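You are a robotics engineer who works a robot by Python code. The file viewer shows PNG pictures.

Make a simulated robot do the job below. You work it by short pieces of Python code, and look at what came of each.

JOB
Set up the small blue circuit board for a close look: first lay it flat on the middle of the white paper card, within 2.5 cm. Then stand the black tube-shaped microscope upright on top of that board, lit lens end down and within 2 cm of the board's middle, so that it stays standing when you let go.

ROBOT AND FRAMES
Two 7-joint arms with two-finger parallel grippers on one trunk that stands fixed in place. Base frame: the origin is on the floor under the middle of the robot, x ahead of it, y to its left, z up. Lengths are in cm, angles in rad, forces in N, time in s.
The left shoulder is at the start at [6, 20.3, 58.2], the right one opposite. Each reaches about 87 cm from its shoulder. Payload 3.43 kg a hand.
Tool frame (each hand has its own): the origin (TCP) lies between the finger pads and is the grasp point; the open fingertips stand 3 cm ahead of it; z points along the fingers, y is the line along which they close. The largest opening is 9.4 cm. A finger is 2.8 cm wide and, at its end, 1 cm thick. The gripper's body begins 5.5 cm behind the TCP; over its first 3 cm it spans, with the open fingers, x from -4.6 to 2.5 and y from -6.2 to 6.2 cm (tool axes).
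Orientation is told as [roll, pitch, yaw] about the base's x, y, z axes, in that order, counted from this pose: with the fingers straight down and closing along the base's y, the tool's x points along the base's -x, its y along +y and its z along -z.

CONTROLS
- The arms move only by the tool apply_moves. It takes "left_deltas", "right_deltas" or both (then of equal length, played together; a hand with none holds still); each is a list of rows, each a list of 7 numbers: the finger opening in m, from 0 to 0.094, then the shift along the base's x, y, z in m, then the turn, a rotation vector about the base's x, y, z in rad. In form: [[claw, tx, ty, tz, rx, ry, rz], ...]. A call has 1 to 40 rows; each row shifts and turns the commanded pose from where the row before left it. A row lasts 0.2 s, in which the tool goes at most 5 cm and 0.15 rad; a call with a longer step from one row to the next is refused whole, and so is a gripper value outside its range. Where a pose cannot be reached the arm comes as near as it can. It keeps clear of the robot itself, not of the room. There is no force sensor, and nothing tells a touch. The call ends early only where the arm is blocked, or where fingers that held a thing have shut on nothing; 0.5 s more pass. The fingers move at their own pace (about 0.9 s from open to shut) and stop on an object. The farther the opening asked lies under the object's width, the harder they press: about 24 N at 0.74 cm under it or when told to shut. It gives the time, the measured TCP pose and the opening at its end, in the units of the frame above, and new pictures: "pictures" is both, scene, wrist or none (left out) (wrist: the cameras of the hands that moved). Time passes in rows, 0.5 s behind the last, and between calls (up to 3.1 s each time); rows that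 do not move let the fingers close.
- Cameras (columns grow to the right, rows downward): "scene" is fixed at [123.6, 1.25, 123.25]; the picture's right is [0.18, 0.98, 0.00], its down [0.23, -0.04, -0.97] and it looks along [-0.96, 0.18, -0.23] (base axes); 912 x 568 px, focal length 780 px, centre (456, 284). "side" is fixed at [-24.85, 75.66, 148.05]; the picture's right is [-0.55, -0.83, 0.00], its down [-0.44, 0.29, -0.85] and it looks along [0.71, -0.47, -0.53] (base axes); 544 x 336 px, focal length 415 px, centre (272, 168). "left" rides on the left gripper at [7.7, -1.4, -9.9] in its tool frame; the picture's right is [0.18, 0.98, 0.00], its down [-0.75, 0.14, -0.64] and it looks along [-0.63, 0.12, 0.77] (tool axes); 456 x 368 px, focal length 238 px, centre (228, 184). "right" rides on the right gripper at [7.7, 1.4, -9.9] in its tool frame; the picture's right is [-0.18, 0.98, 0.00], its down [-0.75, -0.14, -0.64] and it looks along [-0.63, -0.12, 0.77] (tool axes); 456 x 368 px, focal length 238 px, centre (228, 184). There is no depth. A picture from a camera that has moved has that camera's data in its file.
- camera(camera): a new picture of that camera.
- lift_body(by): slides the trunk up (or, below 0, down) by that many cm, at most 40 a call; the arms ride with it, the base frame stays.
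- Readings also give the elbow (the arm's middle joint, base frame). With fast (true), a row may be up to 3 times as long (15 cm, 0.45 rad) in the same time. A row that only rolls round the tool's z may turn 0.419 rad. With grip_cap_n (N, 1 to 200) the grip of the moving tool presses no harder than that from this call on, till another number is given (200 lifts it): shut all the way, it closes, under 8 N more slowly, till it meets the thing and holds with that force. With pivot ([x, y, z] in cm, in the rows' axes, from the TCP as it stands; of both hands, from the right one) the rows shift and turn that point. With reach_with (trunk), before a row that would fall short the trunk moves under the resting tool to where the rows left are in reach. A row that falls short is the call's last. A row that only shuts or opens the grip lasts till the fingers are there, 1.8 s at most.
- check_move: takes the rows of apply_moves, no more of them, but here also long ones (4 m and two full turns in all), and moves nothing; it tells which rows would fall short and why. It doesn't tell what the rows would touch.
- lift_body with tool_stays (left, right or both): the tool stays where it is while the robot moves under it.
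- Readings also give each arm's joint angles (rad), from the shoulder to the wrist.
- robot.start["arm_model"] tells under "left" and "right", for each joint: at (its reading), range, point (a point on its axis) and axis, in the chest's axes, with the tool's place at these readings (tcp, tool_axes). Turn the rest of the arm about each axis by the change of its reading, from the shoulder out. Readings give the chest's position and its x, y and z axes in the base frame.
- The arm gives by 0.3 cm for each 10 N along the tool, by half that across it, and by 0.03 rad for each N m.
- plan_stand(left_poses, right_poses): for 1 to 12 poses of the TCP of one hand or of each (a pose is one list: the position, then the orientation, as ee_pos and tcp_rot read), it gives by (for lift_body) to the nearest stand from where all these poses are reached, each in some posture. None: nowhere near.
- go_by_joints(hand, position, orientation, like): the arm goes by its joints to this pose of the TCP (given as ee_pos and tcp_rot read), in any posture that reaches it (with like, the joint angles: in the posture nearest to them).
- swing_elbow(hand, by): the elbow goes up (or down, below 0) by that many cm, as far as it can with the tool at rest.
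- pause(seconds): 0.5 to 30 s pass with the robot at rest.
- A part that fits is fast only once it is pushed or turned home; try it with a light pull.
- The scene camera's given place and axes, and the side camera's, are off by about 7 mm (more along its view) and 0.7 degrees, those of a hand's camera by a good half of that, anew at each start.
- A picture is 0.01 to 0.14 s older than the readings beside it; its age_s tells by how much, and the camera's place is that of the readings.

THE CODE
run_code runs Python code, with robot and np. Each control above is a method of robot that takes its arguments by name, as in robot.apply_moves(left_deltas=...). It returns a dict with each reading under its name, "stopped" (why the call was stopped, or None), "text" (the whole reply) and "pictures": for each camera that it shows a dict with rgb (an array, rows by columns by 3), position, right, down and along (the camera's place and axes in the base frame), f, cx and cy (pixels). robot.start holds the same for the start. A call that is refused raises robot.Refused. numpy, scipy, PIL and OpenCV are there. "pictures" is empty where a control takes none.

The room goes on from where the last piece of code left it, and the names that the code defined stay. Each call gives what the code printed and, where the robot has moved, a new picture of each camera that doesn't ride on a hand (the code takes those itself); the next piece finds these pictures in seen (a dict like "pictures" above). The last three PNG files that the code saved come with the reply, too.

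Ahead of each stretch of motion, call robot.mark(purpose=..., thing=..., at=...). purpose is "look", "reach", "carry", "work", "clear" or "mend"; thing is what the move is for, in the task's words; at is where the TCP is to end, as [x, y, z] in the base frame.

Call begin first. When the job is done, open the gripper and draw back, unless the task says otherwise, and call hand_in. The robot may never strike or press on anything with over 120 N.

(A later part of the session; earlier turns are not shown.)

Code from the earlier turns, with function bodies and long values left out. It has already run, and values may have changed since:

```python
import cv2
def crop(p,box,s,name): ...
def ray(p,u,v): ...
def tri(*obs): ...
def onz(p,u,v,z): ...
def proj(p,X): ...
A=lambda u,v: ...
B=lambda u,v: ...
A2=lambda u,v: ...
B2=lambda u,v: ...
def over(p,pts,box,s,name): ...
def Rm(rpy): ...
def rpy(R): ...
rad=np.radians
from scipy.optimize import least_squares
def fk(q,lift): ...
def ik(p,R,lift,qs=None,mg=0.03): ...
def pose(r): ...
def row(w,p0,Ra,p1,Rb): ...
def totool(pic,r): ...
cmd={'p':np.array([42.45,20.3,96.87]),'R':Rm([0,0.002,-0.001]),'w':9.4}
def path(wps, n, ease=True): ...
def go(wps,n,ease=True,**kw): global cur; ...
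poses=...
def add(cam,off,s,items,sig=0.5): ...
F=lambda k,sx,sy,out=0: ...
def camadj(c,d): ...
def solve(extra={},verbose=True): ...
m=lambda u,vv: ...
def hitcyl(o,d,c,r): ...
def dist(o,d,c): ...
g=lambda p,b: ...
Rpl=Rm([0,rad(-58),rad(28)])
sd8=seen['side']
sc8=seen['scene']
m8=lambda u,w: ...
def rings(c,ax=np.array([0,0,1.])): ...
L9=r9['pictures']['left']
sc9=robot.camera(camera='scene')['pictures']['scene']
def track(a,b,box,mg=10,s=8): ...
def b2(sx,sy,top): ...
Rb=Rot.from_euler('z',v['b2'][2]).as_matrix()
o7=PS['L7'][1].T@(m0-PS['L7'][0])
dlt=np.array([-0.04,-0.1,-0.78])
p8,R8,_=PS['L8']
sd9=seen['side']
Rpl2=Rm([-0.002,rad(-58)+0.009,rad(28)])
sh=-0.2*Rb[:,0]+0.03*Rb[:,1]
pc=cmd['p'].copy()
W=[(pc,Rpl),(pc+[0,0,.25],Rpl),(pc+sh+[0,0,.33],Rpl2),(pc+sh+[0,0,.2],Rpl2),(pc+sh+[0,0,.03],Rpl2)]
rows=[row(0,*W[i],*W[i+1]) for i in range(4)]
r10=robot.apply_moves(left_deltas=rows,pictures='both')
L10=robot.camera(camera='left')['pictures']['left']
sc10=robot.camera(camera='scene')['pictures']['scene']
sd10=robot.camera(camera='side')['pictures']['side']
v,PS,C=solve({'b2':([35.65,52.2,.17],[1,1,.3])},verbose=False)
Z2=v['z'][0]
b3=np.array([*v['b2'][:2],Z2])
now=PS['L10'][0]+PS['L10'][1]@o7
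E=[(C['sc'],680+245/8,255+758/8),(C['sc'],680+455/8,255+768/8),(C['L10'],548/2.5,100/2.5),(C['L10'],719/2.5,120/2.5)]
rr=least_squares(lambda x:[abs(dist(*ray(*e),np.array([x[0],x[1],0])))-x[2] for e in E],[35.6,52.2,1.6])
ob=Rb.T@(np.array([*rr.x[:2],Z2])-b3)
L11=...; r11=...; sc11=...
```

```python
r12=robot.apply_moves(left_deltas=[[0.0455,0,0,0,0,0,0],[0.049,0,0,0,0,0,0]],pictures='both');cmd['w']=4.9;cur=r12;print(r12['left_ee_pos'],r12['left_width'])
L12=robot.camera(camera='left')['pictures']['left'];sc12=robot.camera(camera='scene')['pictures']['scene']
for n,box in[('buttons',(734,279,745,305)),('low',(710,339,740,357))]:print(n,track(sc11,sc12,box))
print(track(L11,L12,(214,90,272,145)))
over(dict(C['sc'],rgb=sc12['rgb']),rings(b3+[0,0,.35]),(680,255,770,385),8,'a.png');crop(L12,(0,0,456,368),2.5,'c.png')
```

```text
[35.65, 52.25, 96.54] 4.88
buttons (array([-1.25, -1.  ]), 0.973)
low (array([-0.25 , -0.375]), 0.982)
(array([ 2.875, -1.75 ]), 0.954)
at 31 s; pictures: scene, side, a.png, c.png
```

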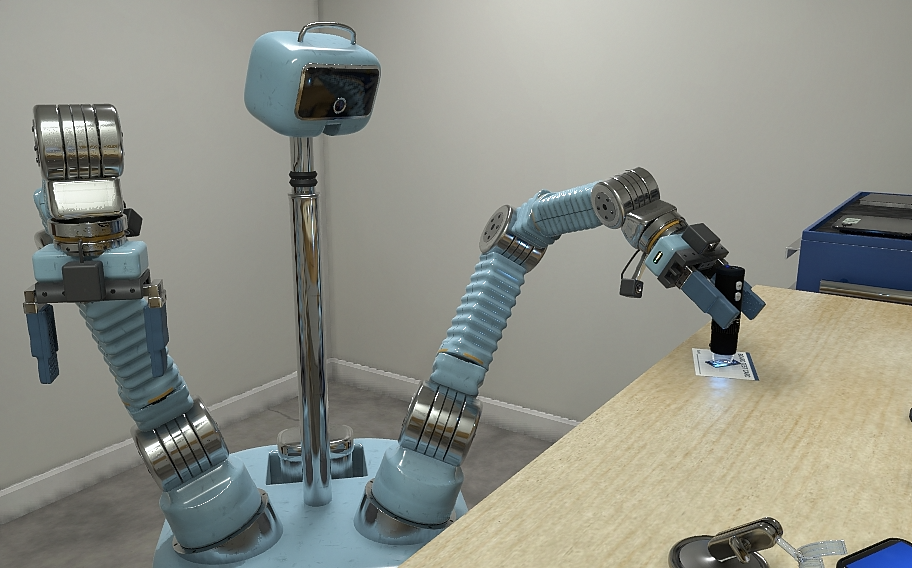

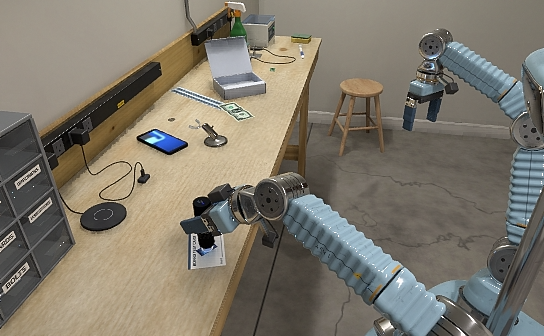

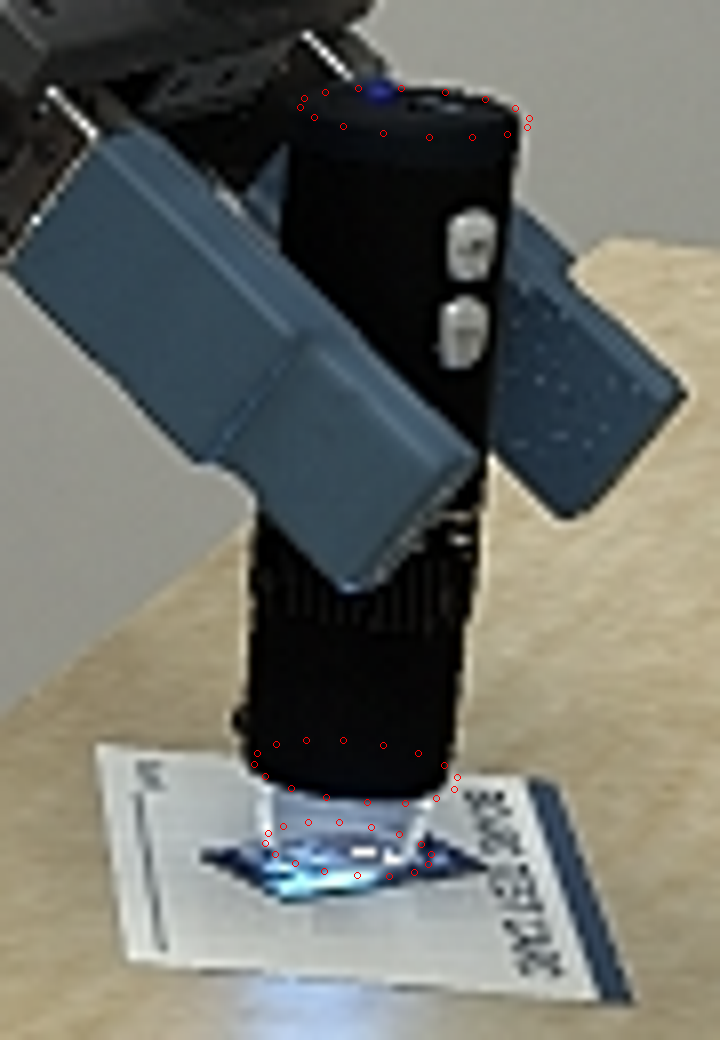

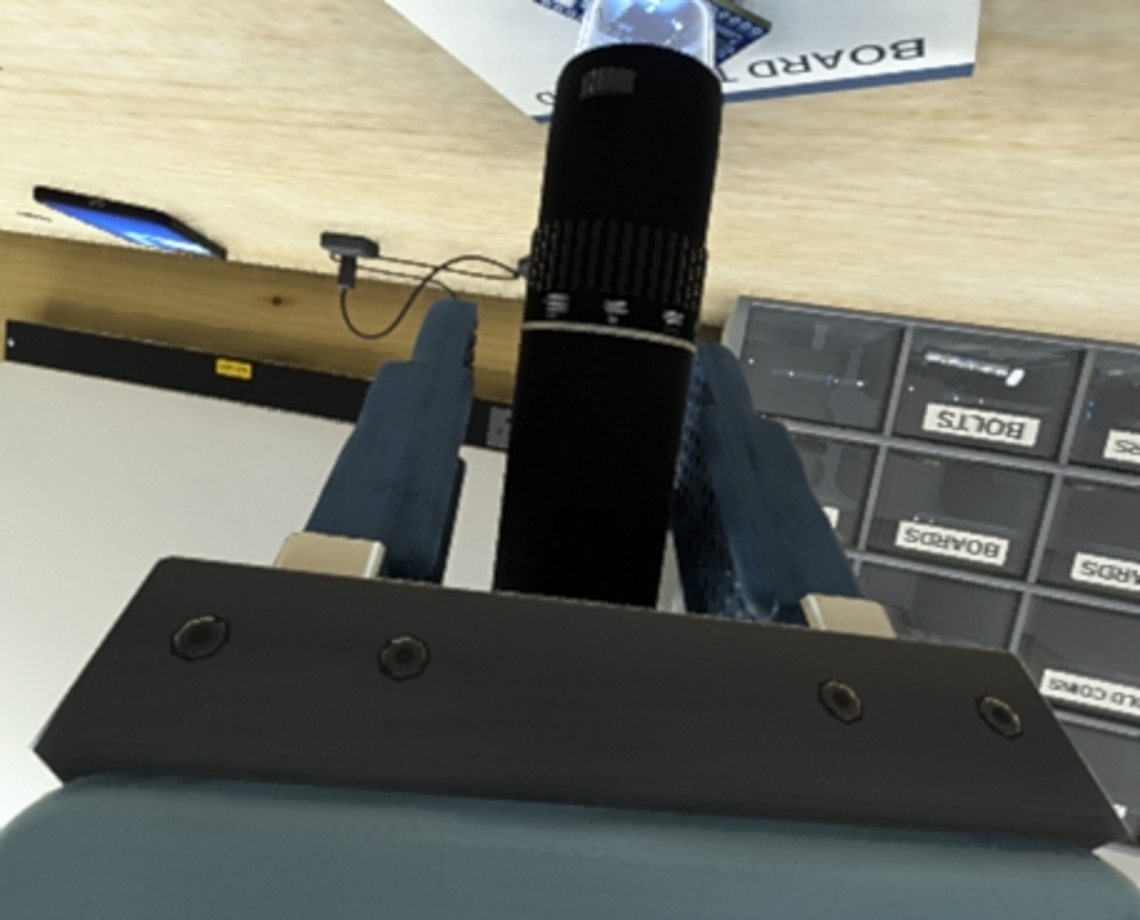

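```python
rr=robot.camera(camera='left');L13=rr['pictures']['left'];sc13=robot.camera(camera='scene')['pictures']['scene'];sd13=robot.camera(camera='side')['pictures']['side']
for n,a,b in[('r11->L11',r11['pictures']['left'],L11),('r12->L12',r12['pictures']['left'],L12),('L12->L13',L12,L13)]:print(n,track(a,b,(216,90,272,145)))
print(track(sc12,sc13,(733,278,744,304)))
def edges(p,vs,u0,u1,thr=45):
    G=cv2.cvtColor(p['rgb'],cv2.COLOR_RGB2GRAY).astype(float);out=[]
    for w in vs:
        r=G[w];c=(u0+u1)//2
        e=[]
        for s in(-1,1):
            u=c
            while r[u]<thr:u+=s
            hi=r[u+2*s];t=(hi+r[u-3*s])/2;u-=2*s
            while r[u]<t:u+=s
            e.append(u+.5-s*(r[u]-t)/(r[u]-r[u-s]))
        out.append(e)
    return np.array(out)
for n,p in[('10',L10),('11',L11),('12',L12),('13',L13)]:
    try:print(n,edges(p,[55,75,232],215,265).round(1).tolist())
    except Exception as e:print(n,e)
crop(L13,(150,110,340,260),6,'c.png');over(dict(C['sd'],rgb=sd13['rgb']),rings(b3+[0,0,.35]),(170,185,240,275),12,'b.png');crop(L13,(200,0,330,45),10,'a.png')
```

```text
r11->L11 (array([0.125, 0.   ]), 0.995)
r12->L12 (array([-0.25 ,  0.125]), 0.99)
L12->L13 (array([-2.   ,  1.125]), 0.948)
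(array([1.125, 0.5  ]), 0.967)
10 [[217.3, 286.5], [214.4, 283.1], [171.6, 256.5]]
11 [[218.3, 286.6], [215.5, 283.6], [193.7, 258.8]]
12 [[219.3, 287.7], [216.7, 285.3], [197.2, 264.2]]
13 [[218.6, 286.8], [216.3, 284.2], [194.9, 260.3]]
at 31 s; pictures: c.png, b.png, a.png
```

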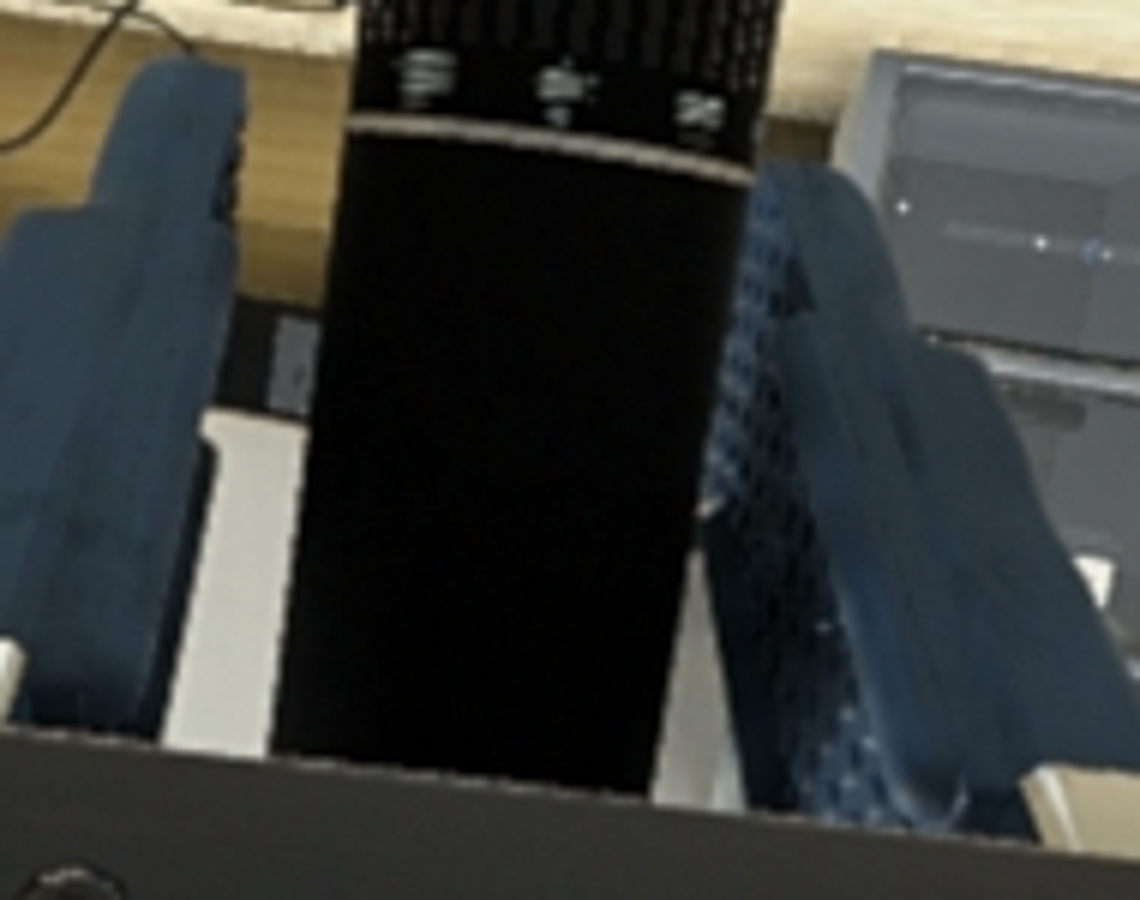

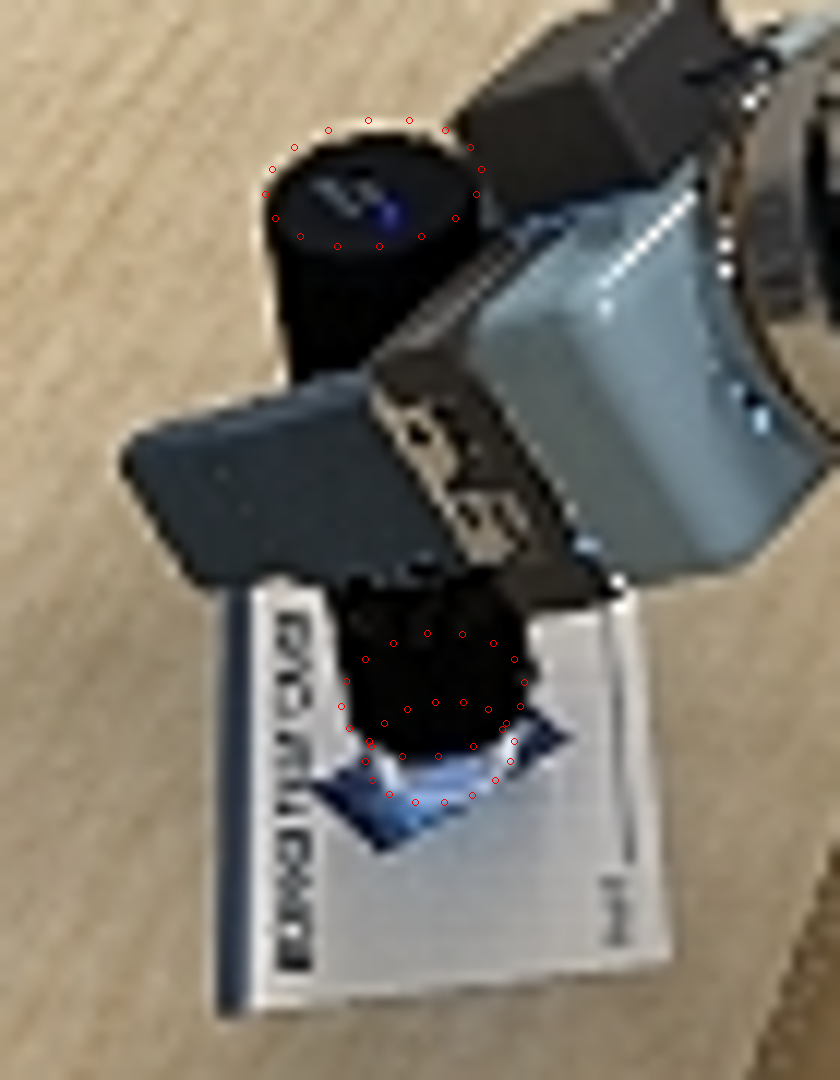

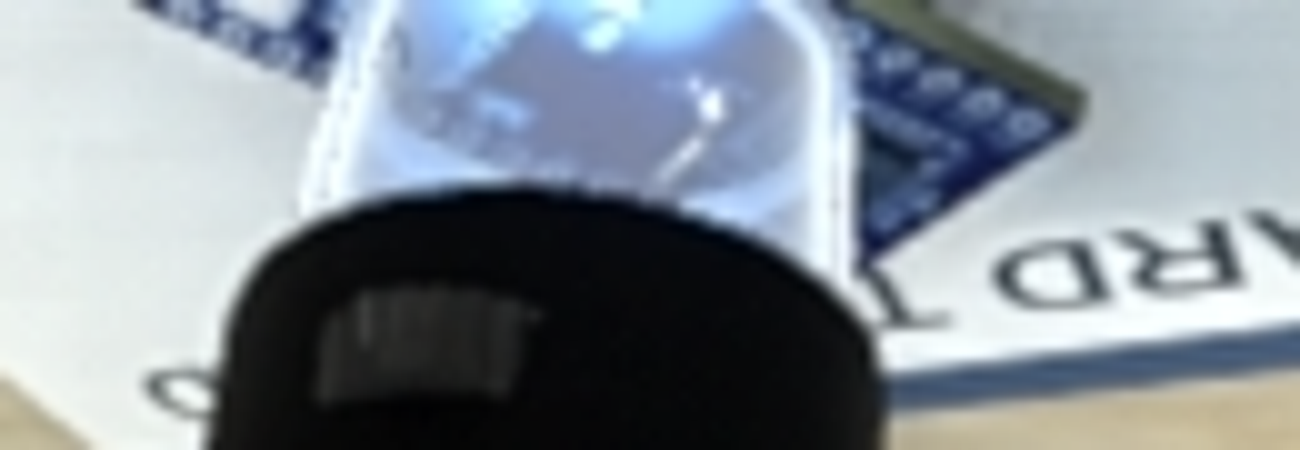

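```python
for i in range(14):
    a=robot.camera(camera='left')['pictures']['left'];print(track(L13,a,(216,90,272,145)),end=' ')
r=robot.pause(seconds=1.5);print('\n',r['t'])
for i in range(8):
    a=robot.camera(camera='left')['pictures']['left'];print(track(L13,a,(216,90,272,145)),end=' ')
```

```text
(array([0., 0.]), 0.999) (array([0., 0.]), 0.999) (array([0., 0.]), 0.999) (array([0., 0.]), 0.999) (array([0., 0.]), 0.999) (array([0., 0.]), 0.999) (array([0., 0.]), 0.999) (array([0., 0.]), 0.999) (array([0., 0.]), 0.999) (array([0., 0.]), 0.999) (array([0., 0.]), 0.999) (array([0., 0.]), 0.999) (array([0., 0.]), 0.999) (array([0., 0.]), 0.999) 
 32.9
(array([ 0.25 , -0.125]), 0.98) (array([ 0.25 , -0.125]), 0.98) (array([ 0.25 , -0.125]), 0.98) (array([ 0.25 , -0.125]), 0.98) (array([ 0.25 , -0.125]), 0.98) (array([ 0.25 , -0.125]), 0.98) (array([ 0.25 , -0.125]), 0.98) (array([ 0.25 , -0.125]), 0.981)
at 33 s; pictures: scene, side
```

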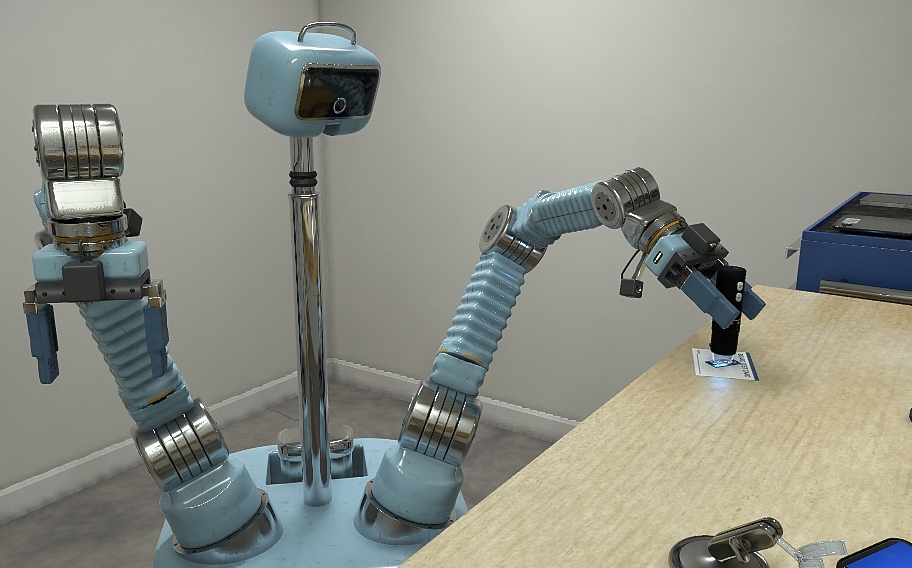

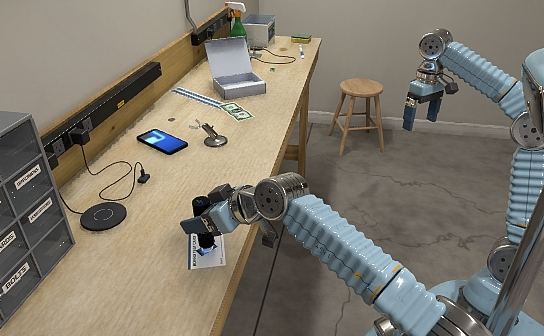

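```python
scA=robot.camera(camera='scene')['pictures']['scene']
pe=cmd['p']-13*Rpl2[:,2]
robot.mark(purpose="clear",thing="black tube-shaped microscope",at=[float(x) for x in pe])
rows,end=path([(pe,Rpl2,8.0)],9)
for i,rw in enumerate(rows): rw[0]=min(0.08,0.065+0.01*i)
c=robot.check_move(left_deltas=rows)['text'];print(c)
if 'every row' in c:
    r14=robot.apply_moves(left_deltas=rows,pictures='both');cmd.update(p=end[0],R=end[1],w=8);print(r14['text'],r14['stopped'])
    L14=r14['pictures']['left'];sc14=r14['pictures']['scene'];print(track(scA,sc14,(734,278,744,304)))
    over(dict(C['sc'],rgb=sc14['rgb']),rings(b3+[0,0,.35]),(680,255,770,385),8,'a.png');crop(L14,(0,0,456,368),2.5,'c.png')
```

```text
every row is in reach
t: 35.1
left_ee_pos: [25.9, 47.23, 103.52]
left_tcp_rot: [-0.005, -1.003, 0.491]
left_width: 8.0
left_joint angles: [-0.215, -0.723, -0.084, 1.696, -0.815, 1.208, 0.321]
left_elbow: [-13.37, 34.14, 94.3]
right_ee_pos: [42.48, -20.24, 97.05]
right_tcp_rot: [0.001, 0.001, 0.0]
right_width: 9.37
right_joint angles: [-0.332, 0.204, 0.126, 1.087, -0.37, 1.986, 0.328]
right_elbow: [15.8, -27.83, 101.77]
left joints allow a turn about the tool's z of: [3.491, -4.014]
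trunk travel left (down, up): [-24.9, 0.1]
chest position: [0.04, 0.05, 69.27]
chest axes: [[1.0, 0.0, -0.0009], [0.0, 1.0, -0.0006], [0.0009, 0.0006, 1.0]] None
(array([-0.125,  0.   ]), 0.94)
at 35 s; pictures: scene, side, a.png, c.png
```

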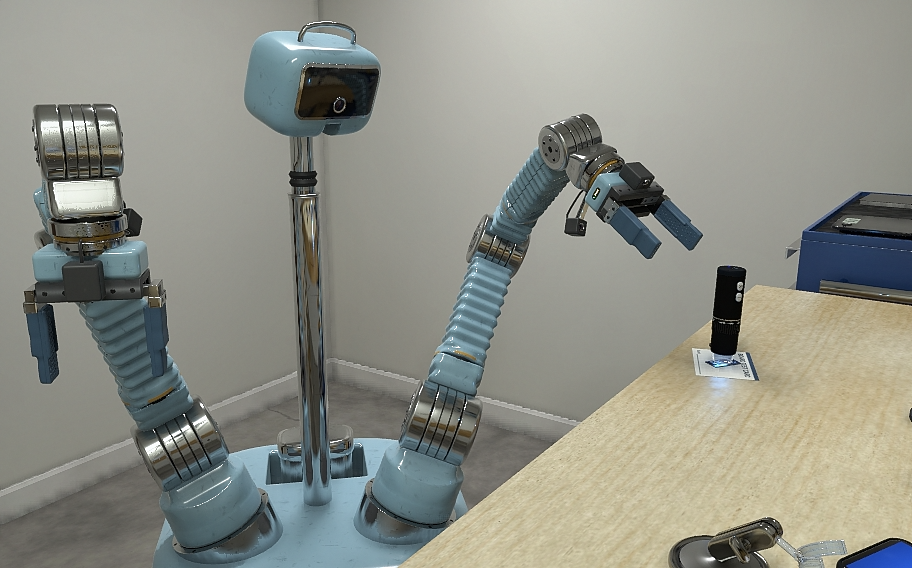

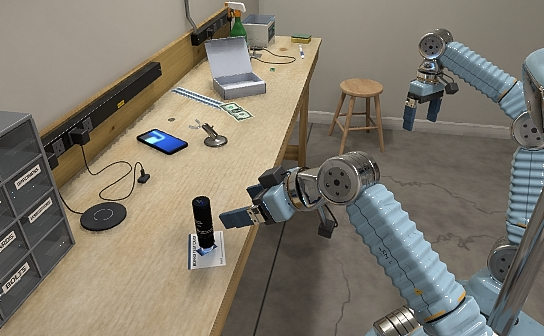

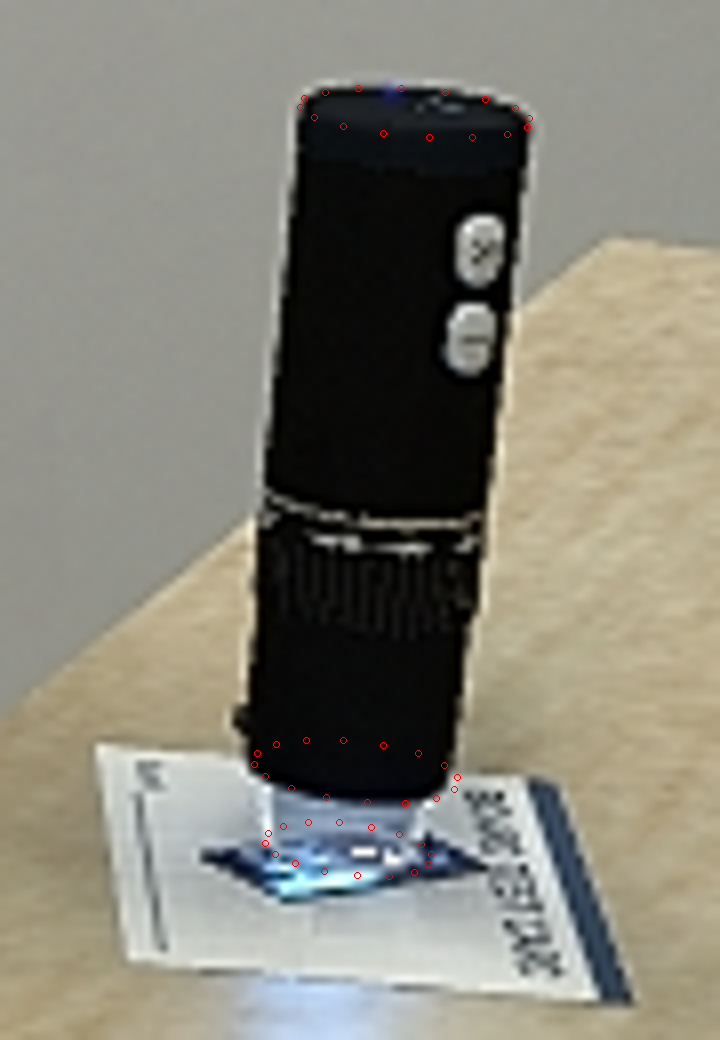

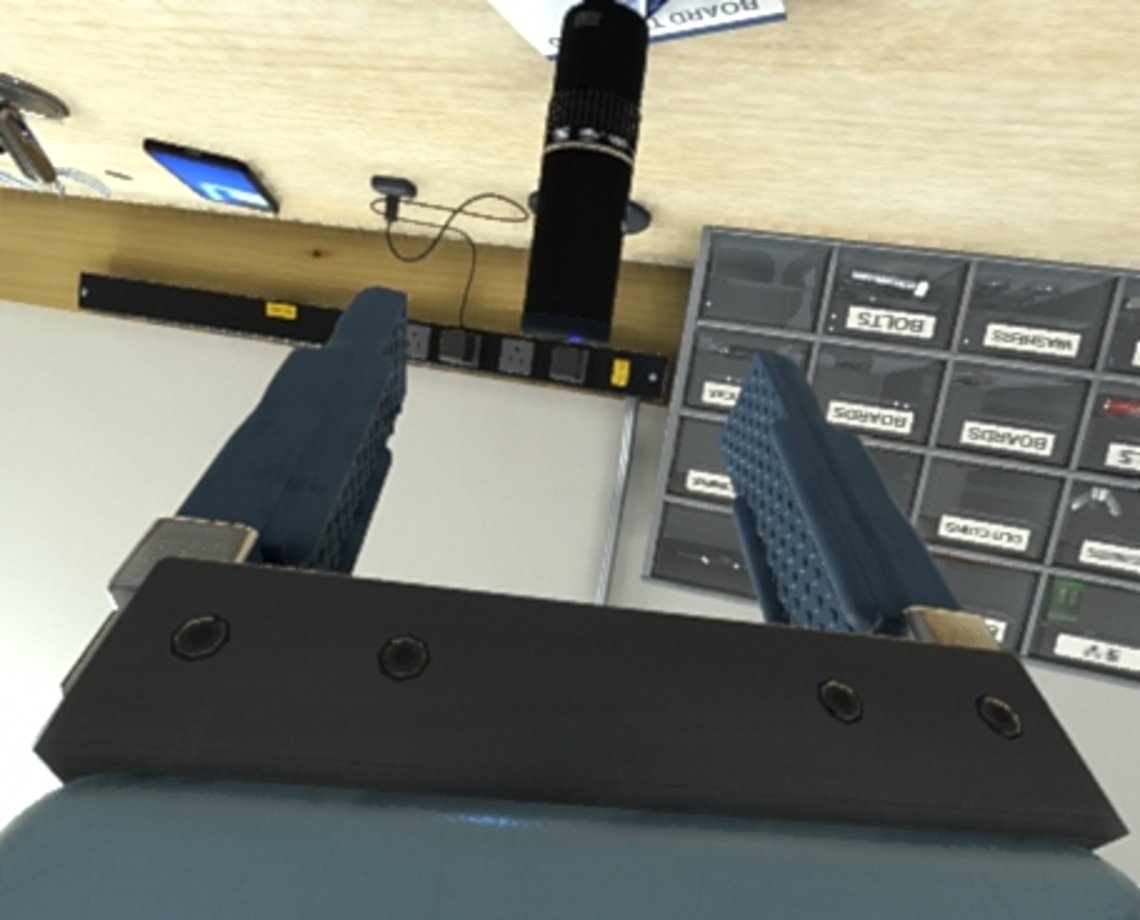

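```python
La_=robot.camera(camera='left')['pictures']['left']
for s in (0.5,0.6,0.7,1.3):
    r=robot.pause(seconds=s);a=robot.camera(camera='left')['pictures']['left'];b=robot.camera(camera='scene')['pictures']['scene']
    print(r['t'],track(La_,a,(208,100,250,140)),track(La_,a,(220,36,254,68)),track(sc14,b,(712,262,750,305)))
print('board-card',np.linalg.norm(v['b2'][:2]-v['card'][:2]))
```

```text
35.6 (array([0.375, 0.   ]), 0.995) (array([0.375, 0.   ]), 0.985) (array([0., 0.]), 1.0)
36.2 (array([0.375, 0.   ]), 0.995) (array([0.375, 0.   ]), 0.985) (array([0., 0.]), 1.0)
36.9 (array([0.375, 0.   ]), 0.995) (array([0.375, 0.   ]), 0.985) (array([0., 0.]), 1.0)
38.2 (array([0.375, 0.   ]), 0.995) (array([0.375, 0.   ]), 0.985) (array([0., 0.]), 1.0)
board-card 0.07500513366699209
at 38 s; pictures: scene, side
```

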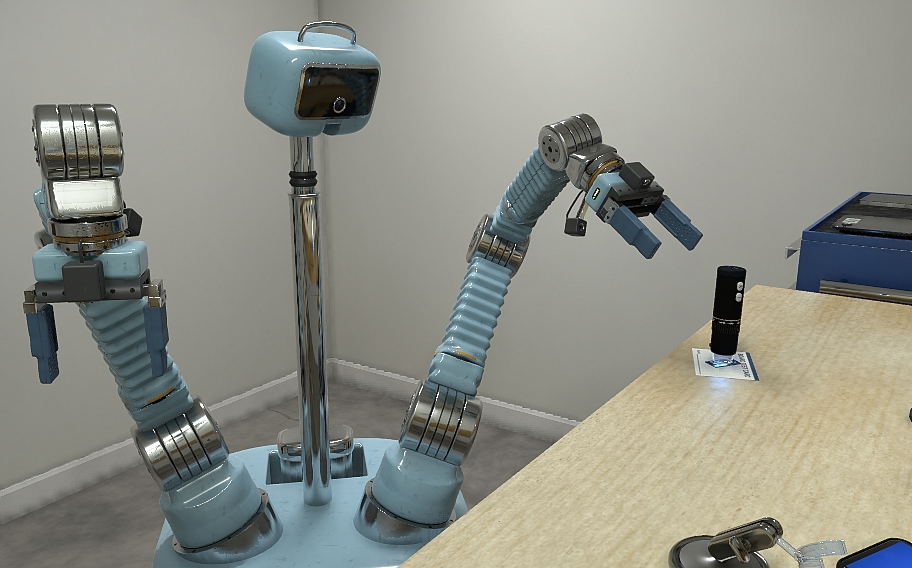

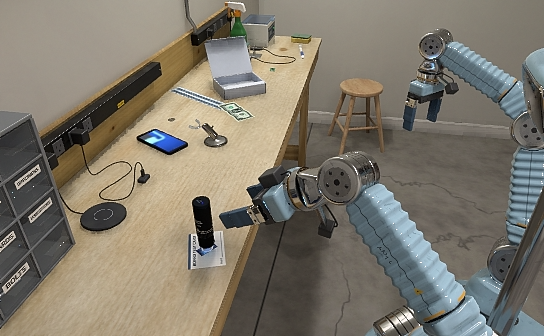

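Request:
hand_in()

```text
Handed in.
```

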